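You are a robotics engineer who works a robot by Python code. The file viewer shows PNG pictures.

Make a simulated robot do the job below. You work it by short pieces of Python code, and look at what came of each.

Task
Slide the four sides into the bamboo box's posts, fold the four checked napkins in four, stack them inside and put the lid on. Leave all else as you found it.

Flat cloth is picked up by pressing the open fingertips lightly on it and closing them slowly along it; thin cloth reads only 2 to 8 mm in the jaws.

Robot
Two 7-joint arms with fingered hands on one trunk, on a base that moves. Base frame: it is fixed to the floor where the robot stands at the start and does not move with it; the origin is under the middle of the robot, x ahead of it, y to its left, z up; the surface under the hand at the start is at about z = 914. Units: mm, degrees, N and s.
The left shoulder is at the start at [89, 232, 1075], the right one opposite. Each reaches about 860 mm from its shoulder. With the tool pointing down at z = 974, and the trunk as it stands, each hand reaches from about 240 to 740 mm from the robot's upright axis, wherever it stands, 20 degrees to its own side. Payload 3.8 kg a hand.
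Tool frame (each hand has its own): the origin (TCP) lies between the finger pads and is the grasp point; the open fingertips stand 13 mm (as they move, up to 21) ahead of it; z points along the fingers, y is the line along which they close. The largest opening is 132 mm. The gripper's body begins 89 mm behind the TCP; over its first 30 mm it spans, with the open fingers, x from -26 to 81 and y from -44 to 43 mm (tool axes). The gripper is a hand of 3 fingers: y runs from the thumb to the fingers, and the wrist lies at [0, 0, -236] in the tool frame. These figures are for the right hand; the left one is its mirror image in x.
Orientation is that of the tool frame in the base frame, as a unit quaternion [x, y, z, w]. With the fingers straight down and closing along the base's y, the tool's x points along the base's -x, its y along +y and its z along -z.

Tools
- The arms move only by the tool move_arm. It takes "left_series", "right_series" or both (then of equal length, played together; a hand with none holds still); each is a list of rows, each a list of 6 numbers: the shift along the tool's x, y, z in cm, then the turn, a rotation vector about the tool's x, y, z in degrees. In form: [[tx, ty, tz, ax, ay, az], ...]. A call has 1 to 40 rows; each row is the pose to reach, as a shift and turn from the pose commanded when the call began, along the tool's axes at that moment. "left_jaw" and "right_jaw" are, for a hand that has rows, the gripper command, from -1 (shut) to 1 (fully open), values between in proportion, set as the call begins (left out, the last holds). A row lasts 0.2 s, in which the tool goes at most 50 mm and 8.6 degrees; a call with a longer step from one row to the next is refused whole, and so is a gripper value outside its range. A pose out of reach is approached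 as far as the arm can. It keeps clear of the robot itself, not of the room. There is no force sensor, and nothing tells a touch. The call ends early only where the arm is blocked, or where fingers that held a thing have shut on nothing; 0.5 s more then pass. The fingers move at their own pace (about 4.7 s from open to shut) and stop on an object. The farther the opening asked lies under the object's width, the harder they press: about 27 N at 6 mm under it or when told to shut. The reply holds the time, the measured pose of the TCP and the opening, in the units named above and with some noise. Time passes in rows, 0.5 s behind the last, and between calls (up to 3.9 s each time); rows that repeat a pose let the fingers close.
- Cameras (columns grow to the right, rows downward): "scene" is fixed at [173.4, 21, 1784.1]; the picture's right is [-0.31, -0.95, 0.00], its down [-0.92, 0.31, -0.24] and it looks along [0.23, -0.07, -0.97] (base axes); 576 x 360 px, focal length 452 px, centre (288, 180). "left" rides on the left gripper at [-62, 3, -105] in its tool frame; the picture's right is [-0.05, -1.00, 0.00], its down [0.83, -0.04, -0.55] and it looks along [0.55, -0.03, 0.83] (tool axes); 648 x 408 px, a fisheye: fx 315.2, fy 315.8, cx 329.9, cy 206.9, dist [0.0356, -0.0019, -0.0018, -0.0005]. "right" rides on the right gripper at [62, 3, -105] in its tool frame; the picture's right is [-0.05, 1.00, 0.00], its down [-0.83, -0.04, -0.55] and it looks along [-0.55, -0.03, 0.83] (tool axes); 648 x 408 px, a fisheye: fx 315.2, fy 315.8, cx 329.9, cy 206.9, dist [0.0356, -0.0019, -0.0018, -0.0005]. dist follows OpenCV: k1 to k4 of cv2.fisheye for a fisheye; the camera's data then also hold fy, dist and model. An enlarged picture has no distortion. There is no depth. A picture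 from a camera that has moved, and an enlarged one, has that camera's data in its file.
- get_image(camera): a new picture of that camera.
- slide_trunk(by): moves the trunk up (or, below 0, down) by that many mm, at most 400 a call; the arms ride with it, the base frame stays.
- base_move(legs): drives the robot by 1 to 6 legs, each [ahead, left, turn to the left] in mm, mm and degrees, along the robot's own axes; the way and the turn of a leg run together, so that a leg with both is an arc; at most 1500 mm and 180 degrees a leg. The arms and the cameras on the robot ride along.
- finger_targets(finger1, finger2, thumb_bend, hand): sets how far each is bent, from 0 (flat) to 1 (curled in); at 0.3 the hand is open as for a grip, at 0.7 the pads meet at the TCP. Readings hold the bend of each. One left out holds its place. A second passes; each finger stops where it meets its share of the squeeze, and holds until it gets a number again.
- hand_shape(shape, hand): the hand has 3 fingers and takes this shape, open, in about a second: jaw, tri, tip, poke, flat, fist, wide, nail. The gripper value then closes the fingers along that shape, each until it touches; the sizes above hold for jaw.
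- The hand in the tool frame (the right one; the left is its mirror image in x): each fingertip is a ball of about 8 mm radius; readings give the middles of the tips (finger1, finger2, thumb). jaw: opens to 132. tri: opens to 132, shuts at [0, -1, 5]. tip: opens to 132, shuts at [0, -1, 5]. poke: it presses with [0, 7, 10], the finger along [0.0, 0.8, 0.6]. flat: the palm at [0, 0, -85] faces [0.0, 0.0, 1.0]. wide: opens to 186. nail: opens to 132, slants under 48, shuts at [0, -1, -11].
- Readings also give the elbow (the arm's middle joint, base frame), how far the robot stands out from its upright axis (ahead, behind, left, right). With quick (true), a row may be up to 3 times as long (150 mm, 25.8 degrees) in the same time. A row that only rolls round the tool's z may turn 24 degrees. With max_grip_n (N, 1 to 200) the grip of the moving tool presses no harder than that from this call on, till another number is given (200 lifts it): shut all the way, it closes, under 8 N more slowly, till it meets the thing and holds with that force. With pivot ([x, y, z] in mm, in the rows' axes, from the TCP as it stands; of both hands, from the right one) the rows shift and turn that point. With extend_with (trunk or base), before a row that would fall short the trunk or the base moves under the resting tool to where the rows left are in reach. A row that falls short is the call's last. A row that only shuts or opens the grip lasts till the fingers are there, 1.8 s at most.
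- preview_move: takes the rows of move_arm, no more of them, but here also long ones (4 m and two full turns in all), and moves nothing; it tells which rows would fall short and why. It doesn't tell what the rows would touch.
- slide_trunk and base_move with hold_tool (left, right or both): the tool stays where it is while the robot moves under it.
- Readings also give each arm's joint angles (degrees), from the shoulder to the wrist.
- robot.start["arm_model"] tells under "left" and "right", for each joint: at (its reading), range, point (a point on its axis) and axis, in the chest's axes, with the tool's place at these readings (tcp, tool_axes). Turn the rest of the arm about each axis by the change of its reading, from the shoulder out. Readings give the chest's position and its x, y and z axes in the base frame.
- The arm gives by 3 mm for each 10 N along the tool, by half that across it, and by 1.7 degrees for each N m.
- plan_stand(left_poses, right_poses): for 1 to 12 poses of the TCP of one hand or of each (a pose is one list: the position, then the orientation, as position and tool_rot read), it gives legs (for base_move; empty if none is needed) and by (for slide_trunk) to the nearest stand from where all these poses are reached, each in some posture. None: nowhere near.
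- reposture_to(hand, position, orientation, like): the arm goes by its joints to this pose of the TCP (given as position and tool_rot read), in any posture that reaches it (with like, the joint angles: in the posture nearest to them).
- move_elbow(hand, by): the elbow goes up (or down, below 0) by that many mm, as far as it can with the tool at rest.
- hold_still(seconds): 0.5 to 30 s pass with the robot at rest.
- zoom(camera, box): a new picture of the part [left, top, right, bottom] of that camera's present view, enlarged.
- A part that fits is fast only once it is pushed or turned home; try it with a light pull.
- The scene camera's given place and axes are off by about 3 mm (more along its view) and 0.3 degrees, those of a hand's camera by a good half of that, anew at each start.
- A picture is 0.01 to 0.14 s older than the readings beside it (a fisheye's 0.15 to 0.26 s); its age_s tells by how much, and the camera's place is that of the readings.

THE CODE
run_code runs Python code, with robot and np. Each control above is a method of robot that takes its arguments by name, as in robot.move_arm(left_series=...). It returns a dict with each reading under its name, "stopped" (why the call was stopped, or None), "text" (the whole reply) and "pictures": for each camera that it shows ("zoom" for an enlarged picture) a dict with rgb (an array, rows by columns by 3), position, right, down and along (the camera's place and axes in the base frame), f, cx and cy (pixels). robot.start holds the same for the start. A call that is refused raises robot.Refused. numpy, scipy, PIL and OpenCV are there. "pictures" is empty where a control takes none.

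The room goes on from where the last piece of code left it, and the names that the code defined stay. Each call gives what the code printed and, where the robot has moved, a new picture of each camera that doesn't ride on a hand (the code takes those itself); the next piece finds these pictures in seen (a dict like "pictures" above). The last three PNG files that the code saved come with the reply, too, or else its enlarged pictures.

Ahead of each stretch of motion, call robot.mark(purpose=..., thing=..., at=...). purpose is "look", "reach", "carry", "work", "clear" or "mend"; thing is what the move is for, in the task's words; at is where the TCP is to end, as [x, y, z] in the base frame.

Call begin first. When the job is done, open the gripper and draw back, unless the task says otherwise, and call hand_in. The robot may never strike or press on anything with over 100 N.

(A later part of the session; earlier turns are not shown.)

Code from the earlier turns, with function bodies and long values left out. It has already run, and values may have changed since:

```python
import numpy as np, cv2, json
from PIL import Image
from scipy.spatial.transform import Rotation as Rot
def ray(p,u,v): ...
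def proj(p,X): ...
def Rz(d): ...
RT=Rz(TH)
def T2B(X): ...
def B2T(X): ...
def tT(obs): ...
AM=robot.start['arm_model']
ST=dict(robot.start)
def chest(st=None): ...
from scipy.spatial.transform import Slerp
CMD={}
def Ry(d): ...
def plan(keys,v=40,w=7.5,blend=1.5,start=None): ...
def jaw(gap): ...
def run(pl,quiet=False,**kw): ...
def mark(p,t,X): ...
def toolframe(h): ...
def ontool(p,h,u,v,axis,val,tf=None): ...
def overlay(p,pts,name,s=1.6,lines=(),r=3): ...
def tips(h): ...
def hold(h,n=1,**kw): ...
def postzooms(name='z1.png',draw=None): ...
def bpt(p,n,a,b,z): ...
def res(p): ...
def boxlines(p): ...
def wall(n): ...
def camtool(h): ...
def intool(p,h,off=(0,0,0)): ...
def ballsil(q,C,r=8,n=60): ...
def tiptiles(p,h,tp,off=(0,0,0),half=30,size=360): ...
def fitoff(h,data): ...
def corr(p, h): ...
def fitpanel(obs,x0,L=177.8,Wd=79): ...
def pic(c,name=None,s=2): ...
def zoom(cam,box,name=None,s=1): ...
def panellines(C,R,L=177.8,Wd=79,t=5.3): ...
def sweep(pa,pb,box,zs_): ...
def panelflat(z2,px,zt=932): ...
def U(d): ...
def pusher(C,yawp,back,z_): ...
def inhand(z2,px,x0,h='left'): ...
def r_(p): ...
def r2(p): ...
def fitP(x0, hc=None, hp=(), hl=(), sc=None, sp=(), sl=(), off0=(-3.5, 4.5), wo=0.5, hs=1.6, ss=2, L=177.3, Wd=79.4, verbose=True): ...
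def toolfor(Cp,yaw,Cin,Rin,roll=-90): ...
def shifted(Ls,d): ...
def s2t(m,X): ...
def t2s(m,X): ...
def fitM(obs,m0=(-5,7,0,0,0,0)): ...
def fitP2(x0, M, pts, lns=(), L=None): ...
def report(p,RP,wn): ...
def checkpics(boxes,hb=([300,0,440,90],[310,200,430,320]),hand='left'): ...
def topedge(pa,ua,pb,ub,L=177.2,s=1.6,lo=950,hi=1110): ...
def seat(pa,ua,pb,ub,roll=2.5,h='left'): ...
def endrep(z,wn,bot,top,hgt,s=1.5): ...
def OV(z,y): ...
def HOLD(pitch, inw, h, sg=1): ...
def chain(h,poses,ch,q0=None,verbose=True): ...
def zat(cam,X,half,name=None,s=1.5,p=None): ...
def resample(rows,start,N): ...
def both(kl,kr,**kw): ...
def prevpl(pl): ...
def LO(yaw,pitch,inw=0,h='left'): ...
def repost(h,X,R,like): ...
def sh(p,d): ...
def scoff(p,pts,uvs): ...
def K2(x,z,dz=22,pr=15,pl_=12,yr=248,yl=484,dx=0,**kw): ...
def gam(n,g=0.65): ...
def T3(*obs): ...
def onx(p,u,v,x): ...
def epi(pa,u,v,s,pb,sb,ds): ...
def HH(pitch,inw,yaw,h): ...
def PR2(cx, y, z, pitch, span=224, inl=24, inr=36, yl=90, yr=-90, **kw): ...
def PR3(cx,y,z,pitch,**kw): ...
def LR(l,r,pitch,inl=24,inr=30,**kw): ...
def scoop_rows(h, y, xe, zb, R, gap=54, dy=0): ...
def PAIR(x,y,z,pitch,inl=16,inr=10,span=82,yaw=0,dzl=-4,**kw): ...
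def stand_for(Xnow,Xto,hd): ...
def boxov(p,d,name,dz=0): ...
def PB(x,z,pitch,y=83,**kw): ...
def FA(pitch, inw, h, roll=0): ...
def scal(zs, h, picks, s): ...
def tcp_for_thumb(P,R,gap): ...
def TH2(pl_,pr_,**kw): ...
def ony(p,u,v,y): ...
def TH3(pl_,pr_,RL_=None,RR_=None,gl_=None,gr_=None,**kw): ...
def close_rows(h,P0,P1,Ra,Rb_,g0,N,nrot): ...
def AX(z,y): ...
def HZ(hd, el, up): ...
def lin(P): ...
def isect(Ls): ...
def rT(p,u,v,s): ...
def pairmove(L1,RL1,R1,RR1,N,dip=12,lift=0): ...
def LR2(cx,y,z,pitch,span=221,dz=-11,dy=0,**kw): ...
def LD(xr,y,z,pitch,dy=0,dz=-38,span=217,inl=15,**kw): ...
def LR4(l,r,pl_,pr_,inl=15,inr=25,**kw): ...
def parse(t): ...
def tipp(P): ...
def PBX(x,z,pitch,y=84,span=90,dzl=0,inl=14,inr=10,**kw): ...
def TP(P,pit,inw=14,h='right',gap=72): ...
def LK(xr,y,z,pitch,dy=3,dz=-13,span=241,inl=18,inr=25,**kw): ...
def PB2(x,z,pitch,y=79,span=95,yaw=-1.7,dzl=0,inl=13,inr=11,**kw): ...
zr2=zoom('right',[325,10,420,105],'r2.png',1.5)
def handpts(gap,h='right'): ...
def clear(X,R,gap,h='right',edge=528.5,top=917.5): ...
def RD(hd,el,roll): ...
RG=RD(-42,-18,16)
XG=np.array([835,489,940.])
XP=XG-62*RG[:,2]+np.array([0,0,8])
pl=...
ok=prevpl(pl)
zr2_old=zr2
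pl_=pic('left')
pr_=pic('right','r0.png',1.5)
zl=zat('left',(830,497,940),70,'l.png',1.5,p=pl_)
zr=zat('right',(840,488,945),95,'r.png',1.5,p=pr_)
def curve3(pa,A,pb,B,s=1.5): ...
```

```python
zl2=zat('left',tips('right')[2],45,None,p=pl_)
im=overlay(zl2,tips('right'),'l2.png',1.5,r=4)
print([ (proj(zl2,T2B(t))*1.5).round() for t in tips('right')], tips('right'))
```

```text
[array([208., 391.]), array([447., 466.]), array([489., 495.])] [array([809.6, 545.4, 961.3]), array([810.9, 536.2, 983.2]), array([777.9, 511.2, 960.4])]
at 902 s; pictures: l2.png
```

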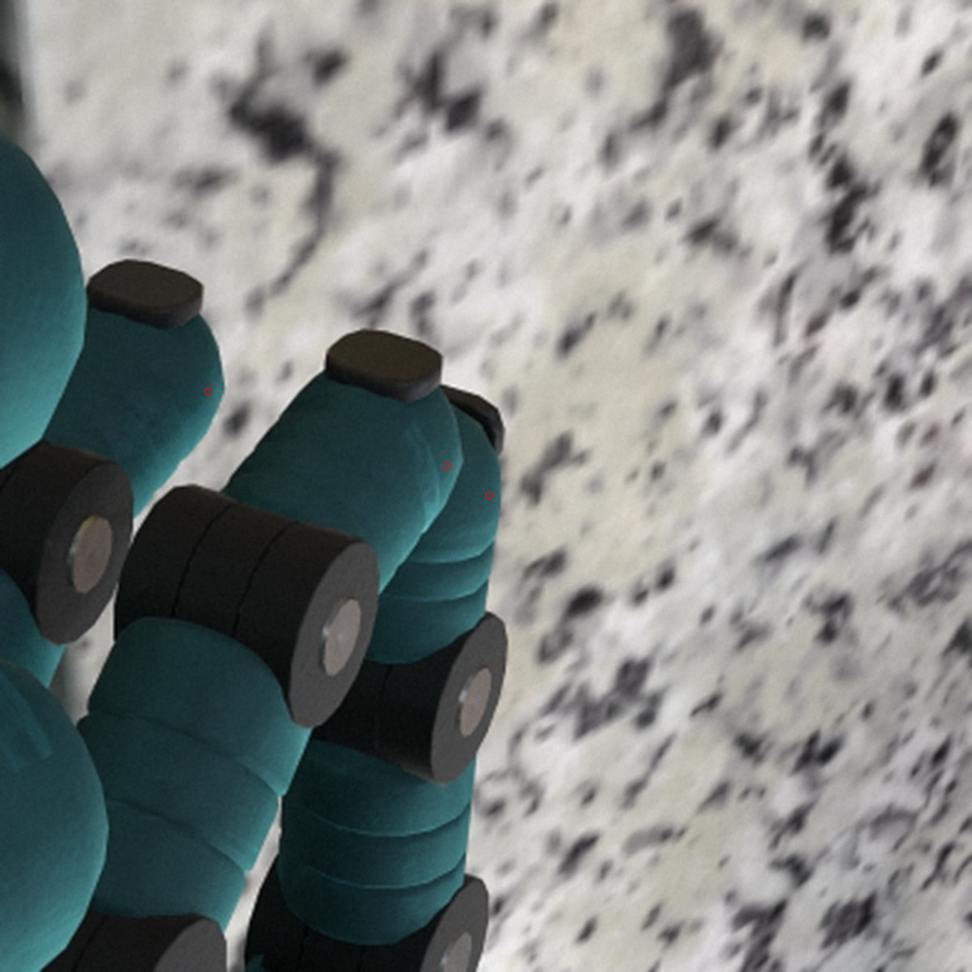

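```python
from scipy.optimize import least_squares
tp=tips('right')
def res(d):
    q=sh(zl2,d); r=[]
    for t,pk in zip(tp[:2],[(152,368),(385,440)]): r+=list((proj(q,T2B(t))*1.5-pk)/11.7)
    X,e=tT([(zr,402/1.5,305/1.5),(sh(zl,d),343/1.5,492/1.5)]); r.append(e[0]*2)
    return np.r_[r,0.1*(np.array(d)-[0,-6,2.5])]
s_=least_squares(res,[0,-6,2.]); dl=s_.x; print(dl,res(dl).round(1))
zls=sh(zl,dl)
print('WC',T3((zr,402,305,1.5),(zls,343,492,1.5)),'s1',T3((zr,490,298,1.5),(zls,392,325,1.5)))
UH=curve3(zr,[(406,370),(414,440),(428,500),(445,560),(470,620),(500,665),(535,715),(565,765)],zls,[(343,492),(400,526),(460,555),(520,570),(580,567),(640,542),(680,500),(694,450)])
print('stripe1 on flap'); curve3(zr,[(490,330),(485,400),(470,470)],zls,[(400,320),(470,345),(545,380)])
```

```text
[-1.4 -3.   4.4] [-0.2 -0.1  0.2  0.1  2.2 -0.1  0.3  0.2]
WC (array([825.4, 503.9, 919.6]), array([1.1, 1.1])) s1 (array([849.9, 492.2, 918. ]), array([1., 1.]))
(406, 370) [386. 518.] [823.9 501.8 926.5] [0. 0.]
(414, 440) [419. 535.] [823.4 500.2 933.3] [0.1 0.1]
(428, 500) [450. 550.] [823.6 499.1 939.6] [0. 0.]
(445, 560) [483. 561.] [824.5 497.7 946.3] [0. 0.]
(470, 620) [518. 569.] [826.2 496.6 953.5] [0. 0.]
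(500, 665) [547. 569.] [829.1 495.9 959.5] [0.1 0.1]
(535, 715) [586. 564.] [833.2 494.6 966.8] [0. 0.]
(565, 765) [652. 529.] [840.9 489.  974.9] [0.3 0.3]
stripe1 on flap
(490, 330) [427. 329.] [850.3 489.3 921.8] [0.1 0.1]
(485, 400) [473. 346.] [849.4 485.8 929. ] [0.1 0.1]
(470, 470) [524. 370.] [847.3 481.5 936.4] [0. 0.]
at 902 s; pictures: none, as the robot has not moved
```

```python
XG=np.array([834.2,491.9,939.6]); print(clear(XG,RG,24),clear(XG,RG,0))
pl=plan([dict(right=(XG-28*RG[:,2]+[0,0,2],RG),v=18),dict(right=(XG,RG),v=10)],blend=1)
mark('reach','yellow checked napkin',XG)
r=run(pl,right_jaw=jaw(24))
```

```text
{'tips': np.float64(7.0), 'links': np.float64(6.1), 'cam': np.float64(27.7), 'body': np.float64(20.3)} {'tips': np.float64(3.8), 'links': np.float64(9.0), 'cam': np.float64(27.7), 'body': np.float64(20.3)}
right T [834.5 492.2 940.4] err [0.3 0.3 0.8] aerr 0.4 gap 24.4 q [ 55  54 -60  98  33 -12 -37] elb [ 443.  833. 1068.]
at 903 s; pictures: scene
```

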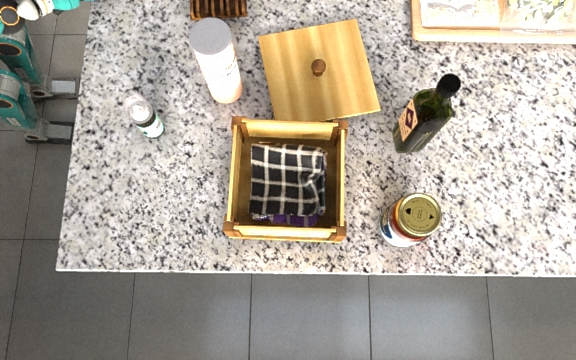

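```python
pl_=pic('left'); pr_=pic('right')
zl=zat('left',(835,492,940),60,'l.png',1.5,p=pl_); zr=zat('right',(836,490,938),110,'r.png',1.5,p=pr_)
```

```text
at 903 s; pictures: l.png, r.png
```

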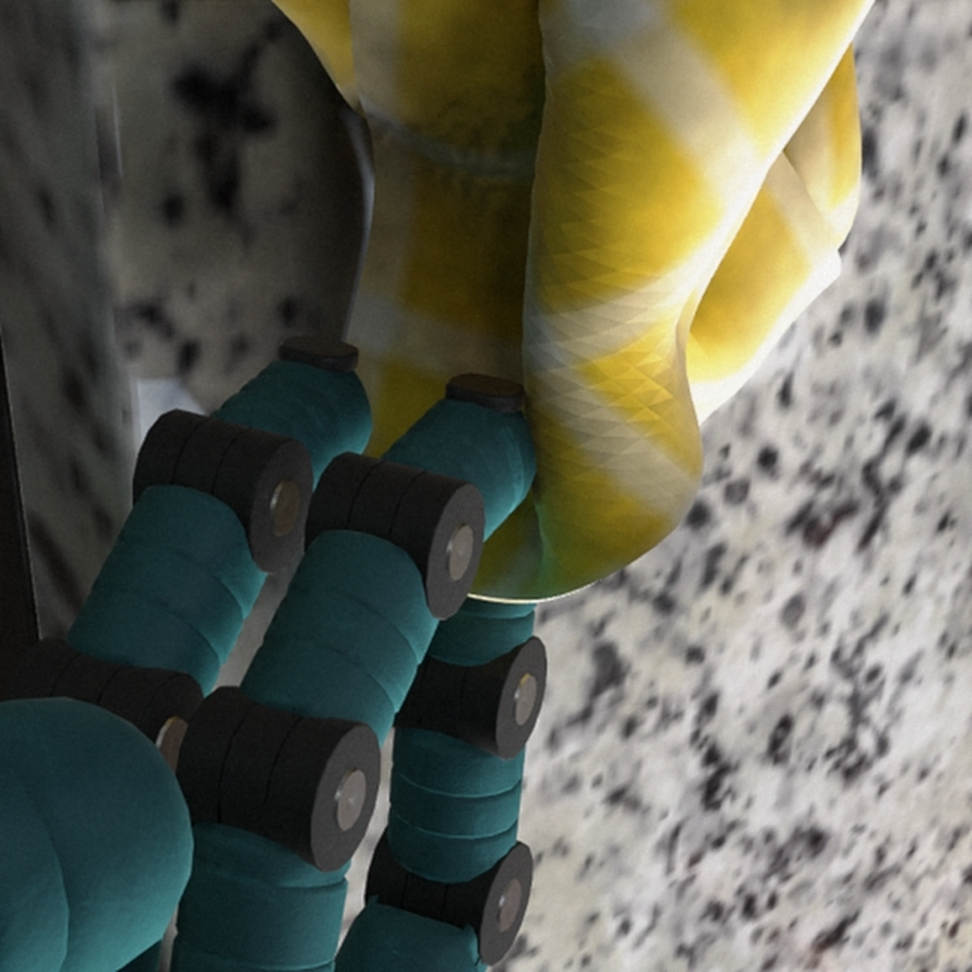

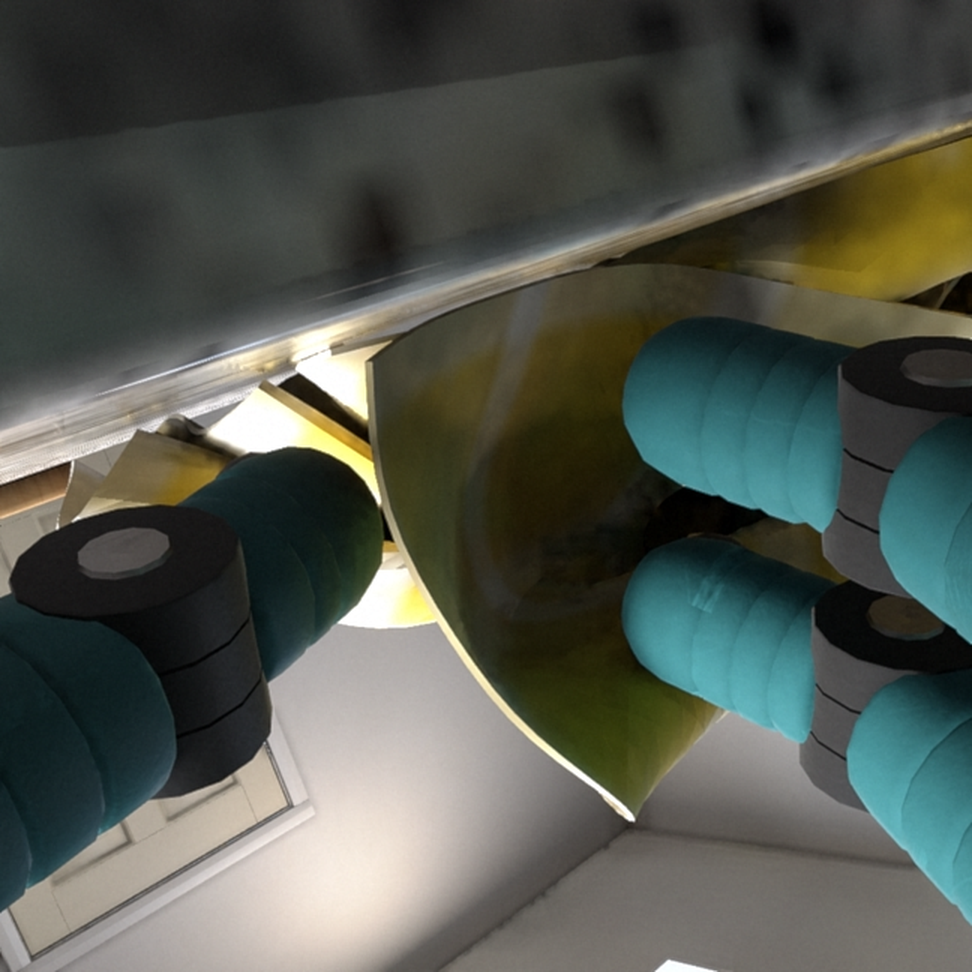

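```python
X2=XG-2.5*RG[:,1]+np.array([0,0,0.6])
mark('work','yellow checked napkin',X2)
r=run(dict(right=[(X2,RG)]*7),right_jaw=-1,max_grip_n=15)
```

```text
right T [832.5 491.3 940.5] err [0.1 1.1 1. ] aerr 0.4 gap 0.0 q [ 55  54 -61  97  33 -11 -37] elb [ 443.  833. 1070.]
at 905 s; pictures: scene
```

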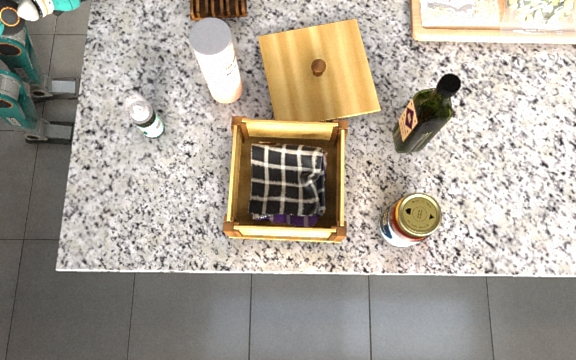

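```python
pl_=pic('left'); pr_=pic('right')
zl=zat('left',(835,492,940),60,'l.png',1.5,p=pl_); zr=zat('right',(836,490,938),110,'r.png',1.5,p=pr_); print(ST['right_fingertips'])
```

```text
[[12.0, 3.8, 6.7], [-11.9, 3.7, 6.6], [0.3, -7.9, 5.8]]
at 907 s; pictures: l.png, r.png
```

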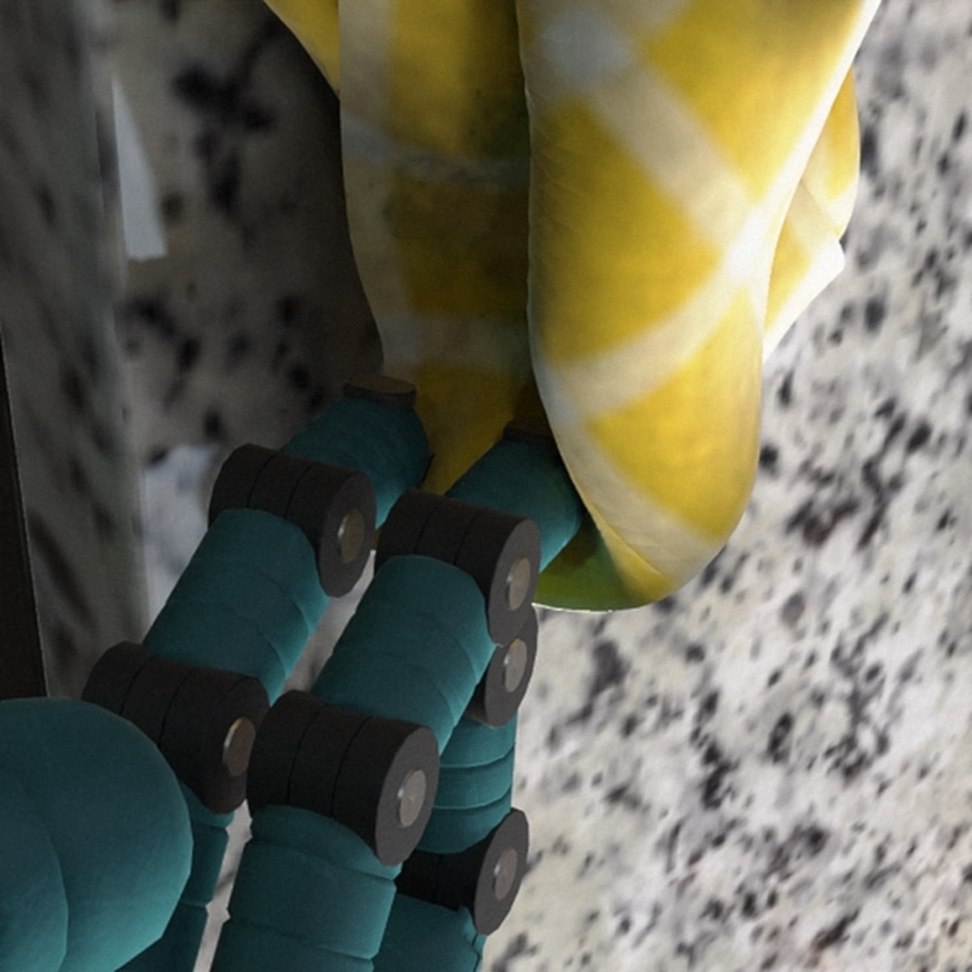

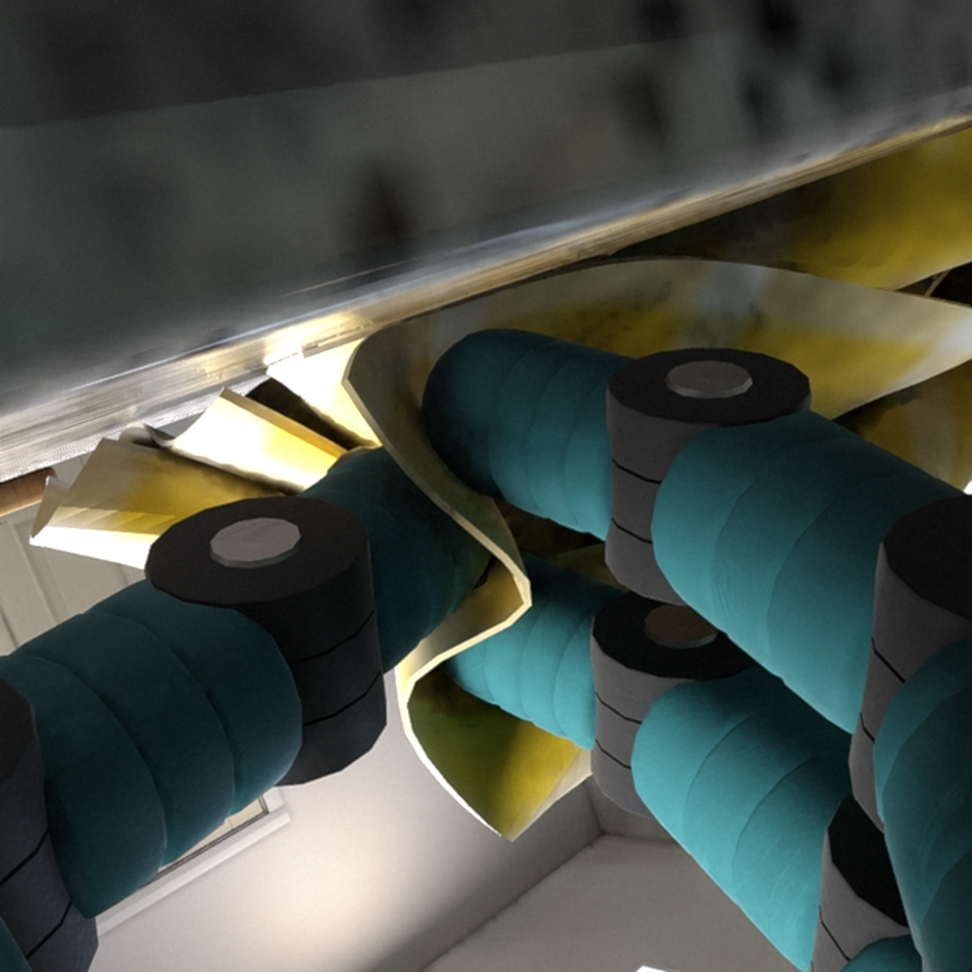

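```python
kr=[dict(right=((836,489,975),RG),v=12),dict(right=((838,488,1060),FA(58,40,'right')),v=20,w=6),dict(right=((800,495,1190),FA(34,16,'right')),v=24,w=6),dict(right=((735,512,1295),FA(20,4,'right')),v=24,w=6)]
kl=[dict(left=((905,630,1075),None)),dict(left=((862,630,1045),HZ(-140,0,1)))]
pl=both(kl,kr,v=24,w=6)
print([ (np.linalg.norm(a[0]-b[0])).round() for a,b in zip(pl['left'],pl['right'])])
print([min(clear(X,R,0).values()) for X,R in pl['right']][:10])
ok=prevpl(pl)
if ok:
    mark('carry','yellow checked napkin',(735,512,1295))
    r=run(pl,left_jaw=jaw(40))
```

```text
[np.float64(203.0), np.float64(196.0), np.float64(190.0), np.float64(184.0), np.float64(180.0), np.float64(176.0), np.float64(172.0), np.float64(169.0), np.float64(165.0), np.float64(162.0), np.float64(159.0), np.float64(157.0), np.float64(154.0), np.float64(152.0), np.float64(151.0), np.float64(149.0), np.float64(149.0), np.float64(148.0), np.float64(150.0), np.float64(156.0), np.float64(166.0), np.float64(178.0), np.float64(192.0), np.float64(208.0), np.float64(224.0), np.float64(242.0), np.float64(261.0), np.float64(280.0), np.float64(297.0), np.float64(304.0)]
[np.float64(7.8), np.float64(18.0), np.float64(29.6), np.float64(38.2), np.float64(36.3), np.float64(35.8), np.float64(38.2), np.float64(43.5), np.float64(51.2), np.float64(58.3)]
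30 rows: every row is in reach
left T [ 861.6  630.6 1045.1] err [-0.4  0.6  0.1] aerr 0.1 gap 40.2 q [ 27  26 -30 124  34 -31 -87] elb [1242.  960.  910.]
right T [ 734.5  513.  1295.2] err [-0.5  1.   0.2] aerr 0.2 gap 0.0 q [ 128   53  -86   62  109  -93 -140] elb [ 553.  812. 1396.]
at 919 s; pictures: scene
```

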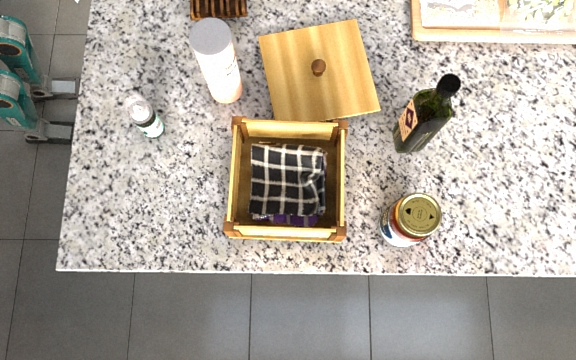

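```python
pl_=pic('left','l.png',1.5); pr_=pic('right','r.png',1.5); print(B2T(pl_['position']),B2T(pr_['position']))
```

```text
[941.7 703.8 980.9] [ 669.3  550.3 1388. ]
at 922 s; pictures: l.png, r.png
```

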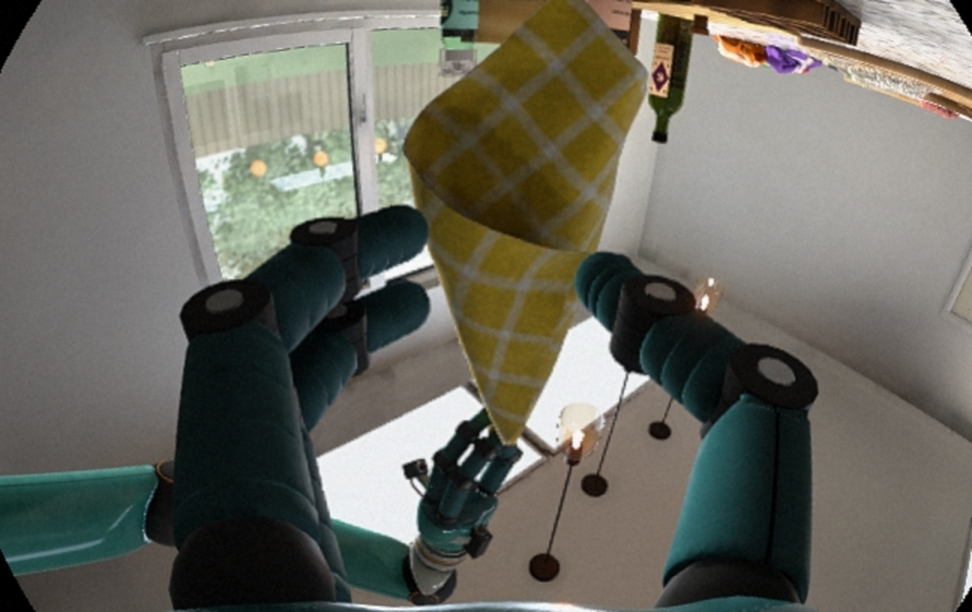

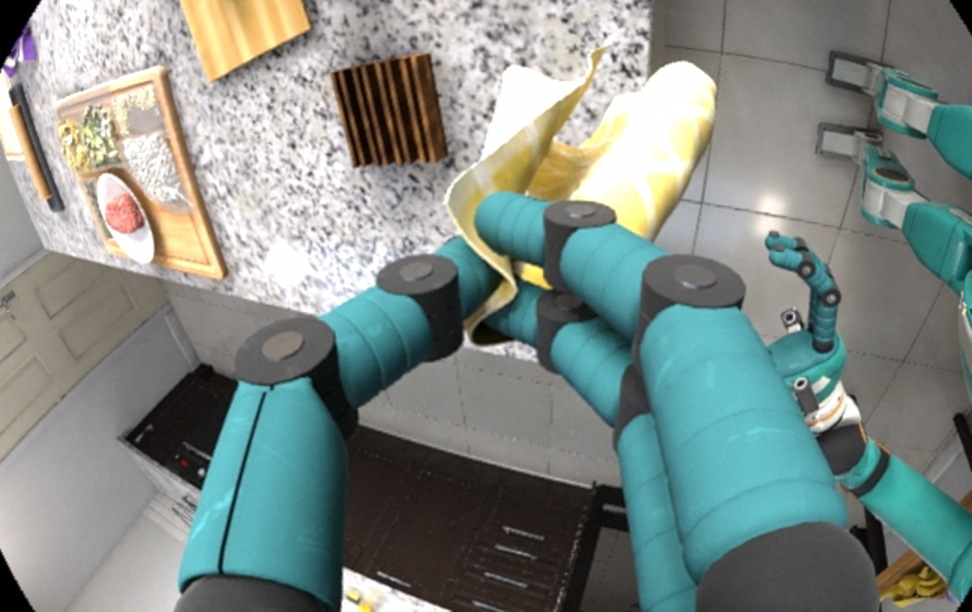

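```python
zl=zoom('left',[200,0,500,310],None); Image.fromarray(np.ascontiguousarray(zl['rgb'][::-1,::-1])).resize((int(zl['rgb'].shape[1]*1.5),int(zl['rgb'].shape[0]*1.5)),Image.LANCZOS).save('l.png'); gam('l.png',0.7); print(zl['rgb'].shape)
zr=zoom('right',[285,15,495,235],'r.png',1.5); gam('r.png',1.6)
zs=zoom('scene',[0,0,160,100],'s.png',1.5)
```

```text
(648, 648, 3)
at 922 s; pictures: l.png, r.png, s.png
```

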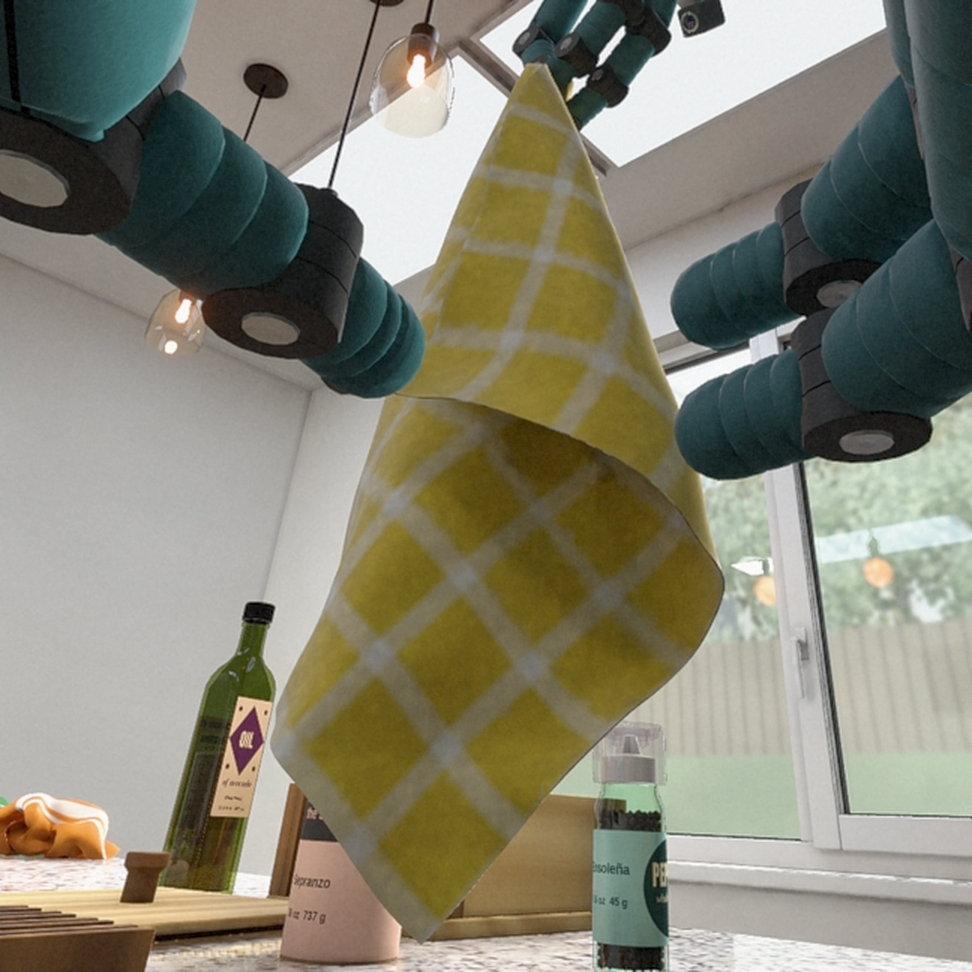

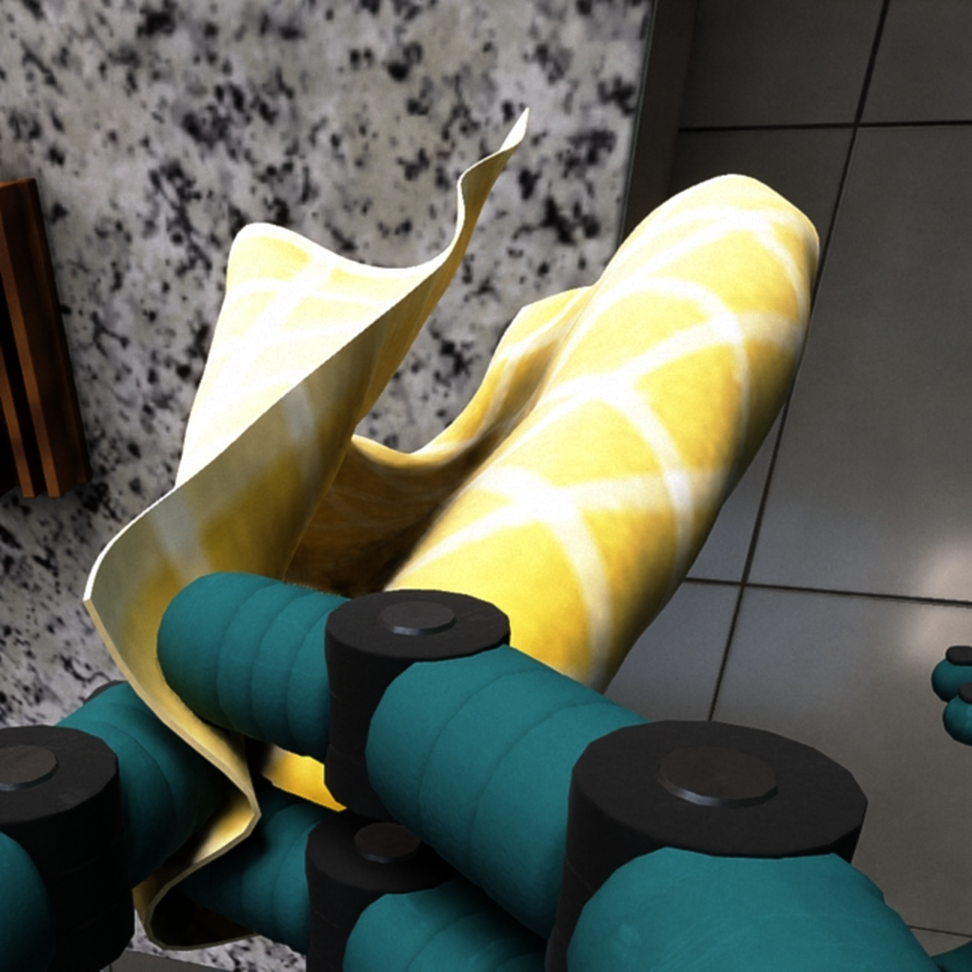

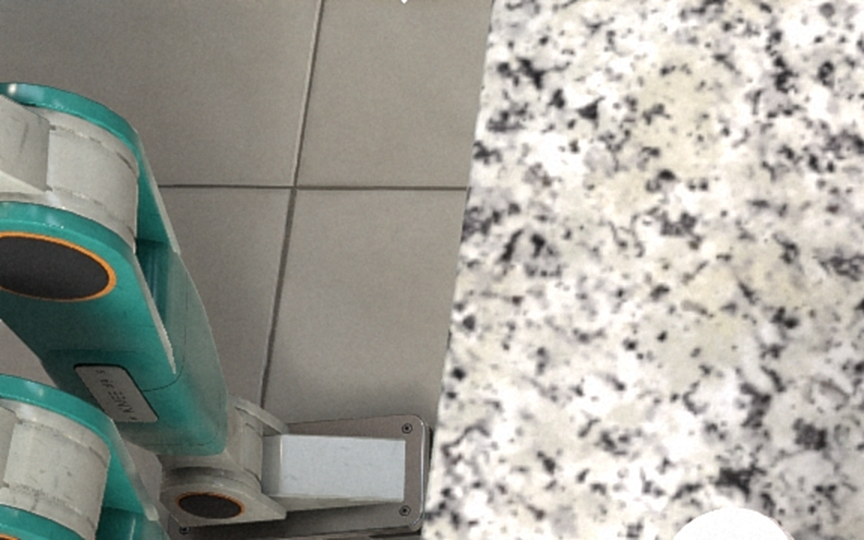

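```python
zlA=zl; plA=pl_; zrA=zr
def rayT(p,u,v,s=1.5):
    d=RT.T@ray(p,u/s,v/s); return B2T(p['position']),d/np.linalg.norm(d)
Xr=np.array(tips('right')).mean(0); print(Xr)
for nm,(u,v) in dict(hemend=(390,395),hem2=(490,408),hem3=(600,452),hem4=(680,515),bottom=(421,943),up1=(490,190),up2=(440,290),apex=(540,65)).items():
    c,d=rayT(zl,972-u,972-v); print(nm,[((c+d*t).round().tolist(),round(np.linalg.norm(c+d*t-Xr))) for t in (220,250,280,310,340,400)])
print(T3((zl,972-722,972-580,1.5),(zr,815,240,1.5)))
```

```text
[ 734.8  510.7 1290.4]
hemend [([827.0, 542.0, 1076.0], 236), ([811.0, 519.0, 1088.0], 216), ([796.0, 497.0, 1101.0], 199), ([780.0, 475.0, 1114.0], 185), ([765.0, 453.0, 1127.0], 176), ([733.0, 409.0, 1153.0], 171)]
hem2 [([806.0, 559.0, 1076.0], 231), ([788.0, 539.0, 1088.0], 211), ([769.0, 519.0, 1101.0], 192), ([751.0, 499.0, 1114.0], 177), ([732.0, 479.0, 1127.0], 166), ([695.0, 440.0, 1153.0], 160)]
hem3 [([783.0, 578.0, 1067.0], 239), ([761.0, 561.0, 1078.0], 220), ([739.0, 544.0, 1090.0], 203), ([718.0, 527.0, 1102.0], 190), ([696.0, 510.0, 1113.0], 181), ([652.0, 476.0, 1137.0], 178)]
hem4 [([766.0, 592.0, 1052.0], 254), ([742.0, 577.0, 1061.0], 239), ([718.0, 562.0, 1071.0], 226), ([694.0, 547.0, 1081.0], 217), ([670.0, 531.0, 1090.0], 212), ([622.0, 501.0, 1109.0], 214)]
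bottom [([794.0, 542.0, 960.0], 337), ([774.0, 520.0, 957.0], 336), ([754.0, 498.0, 954.0], 337), ([734.0, 476.0, 951.0], 341), ([713.0, 454.0, 949.0], 347), ([673.0, 410.0, 943.0], 367)]
up1 [([833.0, 578.0, 1125.0], 204), ([818.0, 561.0, 1144.0], 175), ([803.0, 543.0, 1164.0], 147), ([788.0, 526.0, 1183.0], 120), ([773.0, 509.0, 1203.0], 95), ([744.0, 475.0, 1242.0], 61)]
up2 [([829.0, 558.0, 1102.0], 216), ([814.0, 539.0, 1118.0], 192), ([798.0, 519.0, 1135.0], 168), ([783.0, 499.0, 1151.0], 148), ([768.0, 479.0, 1168.0], 131), ([737.0, 439.0, 1200.0], 115)]
apex [([842.0, 602.0, 1149.0], 200), ([829.0, 588.0, 1172.0], 170), ([815.0, 574.0, 1195.0], 140), ([802.0, 560.0, 1217.0], 111), ([788.0, 547.0, 1240.0], 81), ([761.0, 519.0, 1286.0], 28)]
(array([ 727.4,  581.3, 1045.1]), array([0.2, 0.2]))
at 922 s; pictures: none, as the robot has not moved
```

```python
ch=chest()
RL=HZ(176,0,1); XL=np.array([915,535,1072.])
chain('left',[CMD['left'],((915,590,1060),HZ(-165,0,1)),(XL,RL),((810,535,1090),HZ(170,0,1)),((1040,645,1186),FA(28,18,'left'))],ch)
pl=plan([dict(left=((908,598,1058),HZ(-162,0,1))),dict(left=(XL,RL))],v=22,w=6)
ok=prevpl(pl)
if ok:
    mark('reach','yellow checked napkin',XL)
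    r=run(pl,left_jaw=jaw(34))
```

```text
left [ 862.  630. 1045.] [ 27.  26. -30. 124.  34. -31. -87.] 0.0
   left [ 915.  590. 1060.] [ 86.  62. -99.  99.  49.  36. -55.] 0.3
   left [ 915.  535. 1072.] [  93.   43. -108.   57.   33.   72.  -29.] 0.1
   left [ 810.  535. 1090.] [  96.   27. -107.   44.   33.   73.  -23.] 0.0
   left [1040.  645. 1186.] [ 163.   69. -141.  117.  -50.   38.   41.] 0.3
9 rows: every row is in reach
left T [ 914.6  535.6 1072.3] err [-0.4  0.6  0.3] aerr 0.3 gap 33.2 q [  92   43 -106   58   32   71  -28] elb [1240.  776. 1196.]
at 924 s; pictures: scene
```

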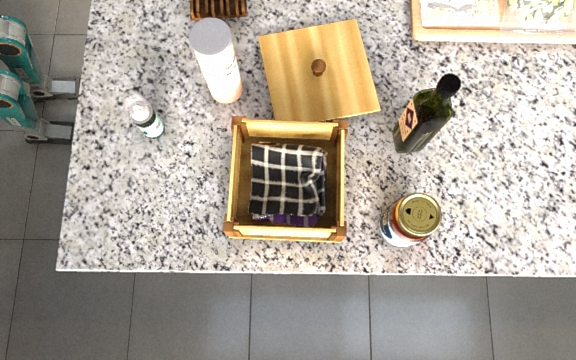

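```python
def flipsave(p,name,s=1.5,g=0.7):
    Image.fromarray(np.ascontiguousarray(p['rgb'][::-1,::-1])).resize((int(p['rgb'].shape[1]*s),int(p['rgb'].shape[0]*s)),Image.LANCZOS).save(name); gam(name,g)
pl_=pic('left'); flipsave(pl_,'l0.png',1.5,0.8)
zl=zoom('left',[200,20,480,300],None); flipsave(zl,'l.png'); print(B2T(zl['position']))
```

```text
[1023.4  532.5 1007.7]
at 925 s; pictures: l0.png, l.png
```

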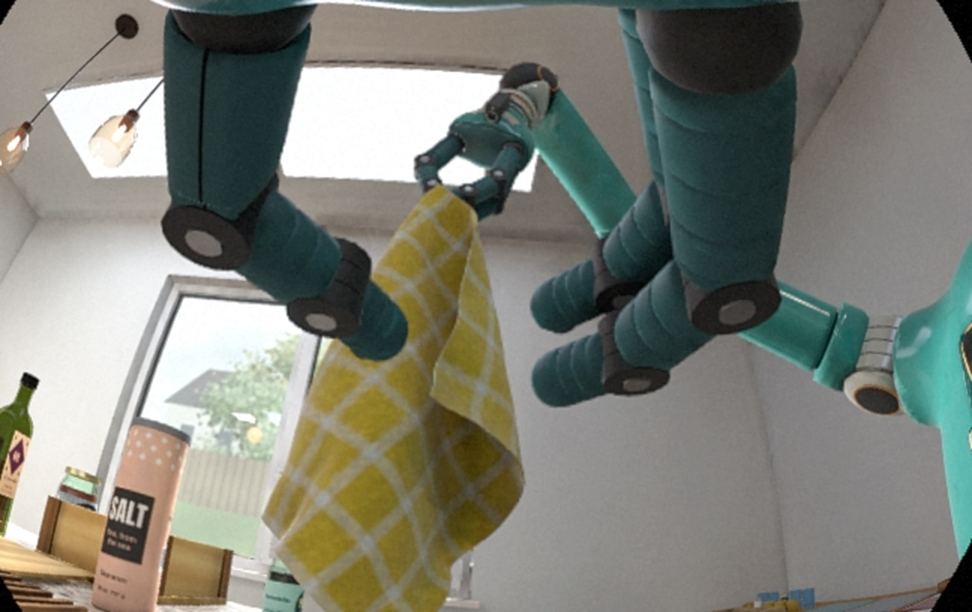

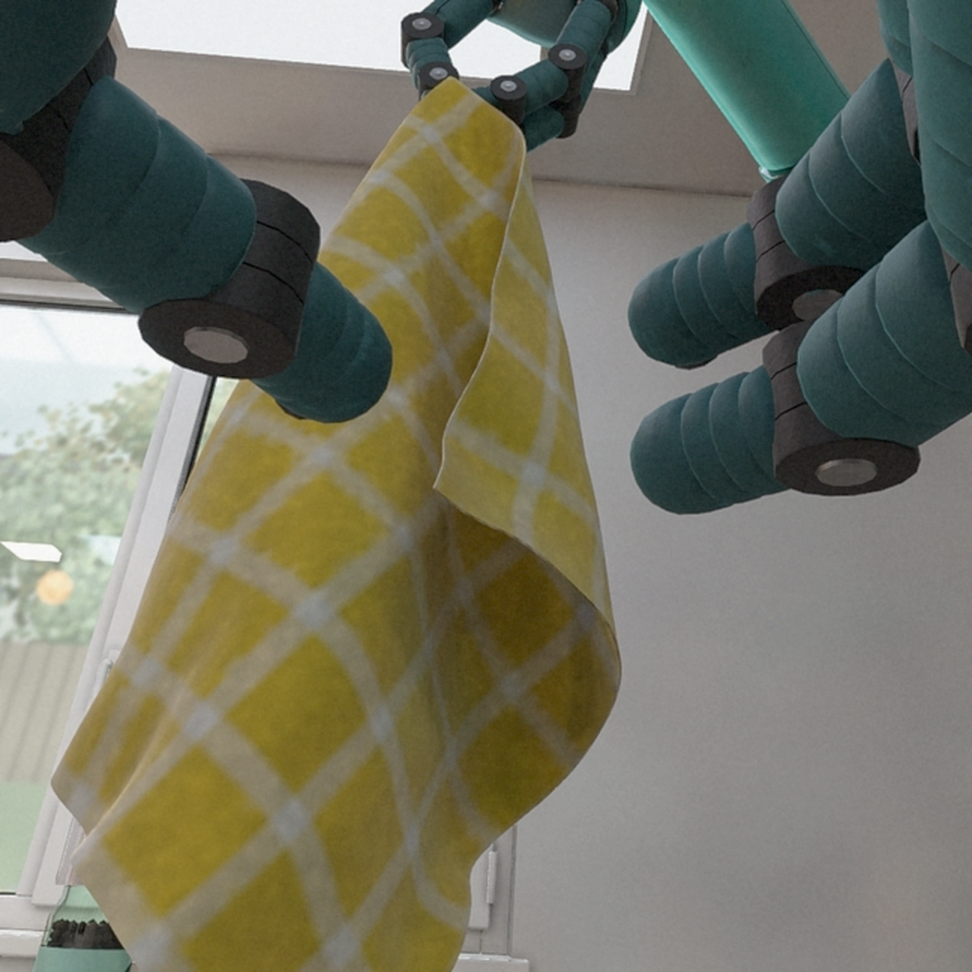

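```python
F=lambda P:[(972-u,972-v) for u,v in P]
zlB=zl
print('cross',T3((zlA,972-510,972-340,1.5),(zlB,972-533,972-474,1.5)))
LH=curve3(zlB,F([(434,488),(470,515),(520,540),(570,580),(605,620)]),zlA,F([(330,396),(390,395),(440,397),(490,408),(550,430),(600,452),(650,485),(690,525),(722,580)]))
UH=curve3(zlB,F([(444,440),(470,385),(490,335),(497,275),(510,210)]),zlA,F([(360,380),(425,310),(445,280),(470,235),(485,190),(505,120),(530,70)]))
```

```text
cross (array([ 788.7,  545.6, 1109.1]), array([0.7, 0.7]))
(538, 484) [584. 577.] [ 812.5  519.5 1090.4] [2.1 2.1]
(502, 457) [554. 576.] [ 808.5  529.1 1087.3] [0.6 0.6]
(452, 432) [542. 575.] [ 813.9  541.7 1080.6] [0. 0.]
(402, 392) [455. 554.] [ 792.9  555.9 1078.5] [0. 0.]
(367, 352) [388. 527.] [ 775.9  567.2 1073.6] [0. 0.]
(528, 532) [578. 628.] [ 814.9  521.3 1104.3] [0.1 0.1]
(502, 587) [537. 676.] [ 806.1  526.2 1125.2] [0.1 0.1]
(482, 637) [511. 721.] [ 801.2  530.5 1144.6] [0. 0.]
(475, 697) [491. 770.] [ 796.   531.  1169.5] [0. 0.]
(462, 762) [475. 825.] [ 793.8  533.6 1197.5] [0.1 0.1]
at 925 s; pictures: none, as the robot has not moved
```

```python
print('stripe-lowerhem',T3((zlA,972-466,972-399,1.5),(zlB,972-521,972-540,1.5)))
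print('cross2',T3((zlA,972-546,972-258,1.5),(zlB,972-550,972-378,1.5)))
c,d=rayT(zlB,972-434,972-488)
for x in (810,818,826,834,842):
    P=c+d*(x-c[0])/d[0]; print(P.round(1),972-(proj(zlA,T2B(P))*1.5).round())
XR,RR=CMD['right']
for a in (20,30,40,55):
    chain('right',[CMD['right'],(XR,Rz(a)@RR)],ch)
chain('left',[CMD['left'],((860,535,1085),HZ(160,0,1)),((805,560,1095),HZ(160,0,1))],ch)
```

```text
stripe-lowerhem (array([ 801.1,  542.4, 1085. ]), array([0.1, 0.1]))
cross2 (array([ 779.5,  550. , 1145. ]), array([0.8, 0.8]))
[ 810.   519.9 1093.7] [397. 381.]
[ 818.   520.4 1090.4] [376. 380.]
[ 826.   520.8 1087.2] [353. 379.]
[ 834.   521.3 1084. ] [329. 377.]
[ 842.   521.8 1080.8] [304. 376.]
   right [ 735.  512. 1295.] [ 129.   53.  -88.   62.  110.  -93. -141.] 0.0
   right [ 735.  512. 1295.] [ 126.   54.  -84.   59.  113.  -93. -163.] 0.2
   right [ 735.  512. 1295.] [ 129.   53.  -88.   62.  110.  -93. -141.] 0.0
   right [ 735.  512. 1295.] [ 110.   49.  -47.   60.   90. -107. -167.] 8.9
   right [ 735.  512. 1295.] [ 129.   53.  -88.   62.  110.  -93. -141.] 0.0
   right [ 735.  512. 1295.] [ 105.   49.  -38.   67.   87. -110. -167.] 34.8
   right [ 735.  512. 1295.] [ 129.   53.  -88.   62.  110.  -93. -141.] 0.0
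   right [ 735.  512. 1295.] [ 101.   50.  -33.   74.   88. -110. -167.] 75.4
   left [ 915.  535. 1072.] [  92.   43. -106.   57.   32.   72.  -28.] 0.0
   left [ 860.  535. 1085.] [  91.   19. -104.   16.   27.   98.  -15.] 19.2
   left [ 805.  560. 1095.] [  94.   21. -102.   32.   26.   87.  -17.] 4.4
at 925 s; pictures: none, as the robot has not moved
```

```python
C0=np.array([816,520.3,1091.]); rel=C0-XR
def marg(h,q):
    rg=np.array(AM[h]['range']); return np.minimum(q-rg[:,0],rg[:,1]-q).min()
for th in (35,50,65):
  for pit in (20,32):
    for X in [(760,560,1295),(820,560,1295),(800,620,1295),(860,620,1280)]:
        R=Rz(th)@FA(pit,4,'right'); o=chain('right',[CMD['right'],(X,R)],ch,verbose=False)[-1]
        if o[1]>1: continue
        C=np.array(X)+Rz(th)@rel; RLn=HZ(135+th,0,1)
        ol=chain('left',[CMD['left'],(C-70*RLn[:,2],RLn),(C+15*RLn[:,2],RLn)],ch,verbose=False)
        print(th,pit,X,o[0].round(),round(marg('right',o[0])),'| L',C.round(),ol[1][0].round(),ol[2][0].round(),round(max(ol[1][1],ol[2][1]),1))
```

```text
35 20 (760, 560, 1295) [ 121.   57.  -70.   70.  112.  -97. -167.] 5 | L [ 822.  613. 1091.] [  96.   49. -106.   75.   31.   66.  -31.] [  97.   42. -104.   78.   34.   56.  -33.] 0.3
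35 20 (820, 560, 1295) [ 127.   51.  -79.   67.  117.  -91. -165.] 7 | L [ 882.  613. 1091.] [  95.   54. -108.   74.   29.   73.  -30.] [  96.   49. -106.   80.   32.   61.  -33.] 0.3
35 20 (800, 620, 1295) [ 129.   61.  -78.   84.  119.  -90. -156.] 16 | L [ 862.  673. 1091.] [  96.   61. -108.   93.   30.   62.  -36.] [  96.   54. -104.   97.   34.   50.  -40.] 0.3
35 20 (860, 620, 1280) [ 129.   53.  -78.   83.  118.  -87. -151.] 21 | L [ 922.  673. 1076.] [  93.   66. -110.   89.   26.   70.  -36.] [  94.   60. -107.   96.   31.   58.  -40.] 0.3
35 32 (760, 560, 1295) [ 123.   68.  -78.   85.  114.  -79. -165.] 7 | L [ 822.  613. 1091.] [  96.   49. -106.   75.   31.   66.  -31.] [  97.   42. -104.   78.   34.   56.  -33.] 0.3
35 32 (820, 560, 1295) [ 125.   60.  -78.   83.  113.  -78. -159.] 13 | L [ 882.  613. 1091.] [  95.   54. -108.   74.   29.   73.  -30.] [  96.   49. -106.   80.   32.   61.  -33.] 0.3
35 32 (800, 620, 1295) [ 127.   69.  -77.   97.  115.  -78. -152.] 20 | L [ 862.  673. 1091.] [  96.   61. -108.   93.   30.   62.  -36.] [  96.   54. -104.   97.   34.   50.  -40.] 0.3
35 32 (860, 620, 1280) [ 128.   61.  -78.   96.  111.  -75. -145.] 27 | L [ 922.  673. 1076.] [  93.   66. -110.   89.   26.   70.  -36.] [  94.   60. -107.   96.   31.   58.  -40.] 0.3
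50 20 (800, 620, 1295) [ 112.   54.  -51.   80.  109. -104. -167.] 5 | L [ 846.  687. 1091.] [  90.   72. -101.  116.   42.   37.  -52.] [ 87.  59. -93. 114.  51.  26. -60.] 0.1
50 20 (860, 620, 1280) [ 124.   52.  -73.   79.  119.  -90. -167.] 5 | L [ 906.  687. 1076.] [  89.   77. -106.  113.   36.   47.  -49.] [  88.   66. -100.  114.   45.   35.  -56.] 0.0
50 32 (800, 620, 1295) [ 112.   65.  -57.   92.  113.  -87. -167.] 5 | L [ 846.  687. 1091.] [  90.   72. -101.  116.   42.   37.  -52.] [ 87.  59. -93. 114.  51.  26. -60.] 0.1
50 32 (860, 620, 1280) [ 123.   61.  -74.   92.  117.  -75. -165.] 7 | L [ 906.  687. 1076.] [  89.   77. -106.  113.   36.   47.  -49.] [  88.   66. -100.  114.   45.   35.  -56.] 0.0
at 925 s; pictures: none, as the robot has not moved
```

```python
XR1=np.array([825,615,1290.]); RR1=Rz(45)@FA(20,4,'right')
chain('right',[CMD['right'],(XR1,RR1)],ch)
pl=both([dict(left=((965,560,1085),HZ(175,0,1))),dict(left=((985,605,1095),HZ(174,0,1)))],[dict(right=(XR1,RR1))],v=12,w=4,blend=3)
ok=prevpl(pl)
if ok:
    mark('carry','yellow checked napkin',XR1)
    r=run(pl)
```

```text
right [ 735.  512. 1295.] [ 129.   53.  -88.   62.  110.  -93. -141.] 0.0
   right [ 825.  615. 1290.] [ 127.   57.  -76.   80.  121.  -90. -166.] 0.0
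15 rows: every row is in reach
left T [ 984.3  605.6 1095.5] err [-0.7  0.6  0.5] aerr 0.2 gap 33.2 q [  95   61 -109   79   29   71  -32] elb [1318.  825. 1236.]
right T [ 824.8  615.8 1290.9] err [-0.2  0.8  0.9] aerr 0.3 gap 0.0 q [ 126   56  -75   80  120  -91 -165] elb [ 533.  817. 1390.]
at 929 s; pictures: scene
```

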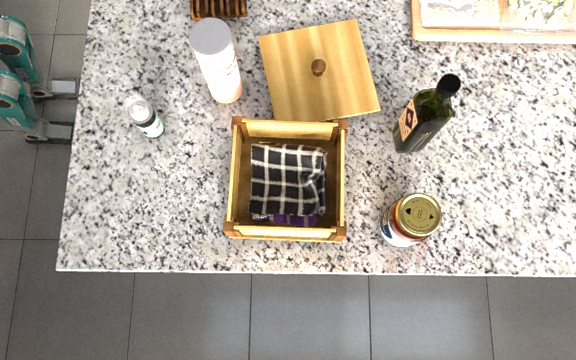

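```python
pl_=pic('left'); flipsave(pl_,'l0.png',1.5,0.8)
C1=XR1+Rz(45)@rel; print(C1)
zl=zat('left',C1+[0,0,15],80,None,p=pl_); flipsave(zl,'l.png'); print(B2T(zl['position']))
pr_=pic('right','r.png',1.5); gam('r.png',1.4)
```

```text
[ 876.4  678.1 1086. ]
[1092.8  598.5 1031.1]
at 930 s; pictures: l0.png, l.png, r.png
```

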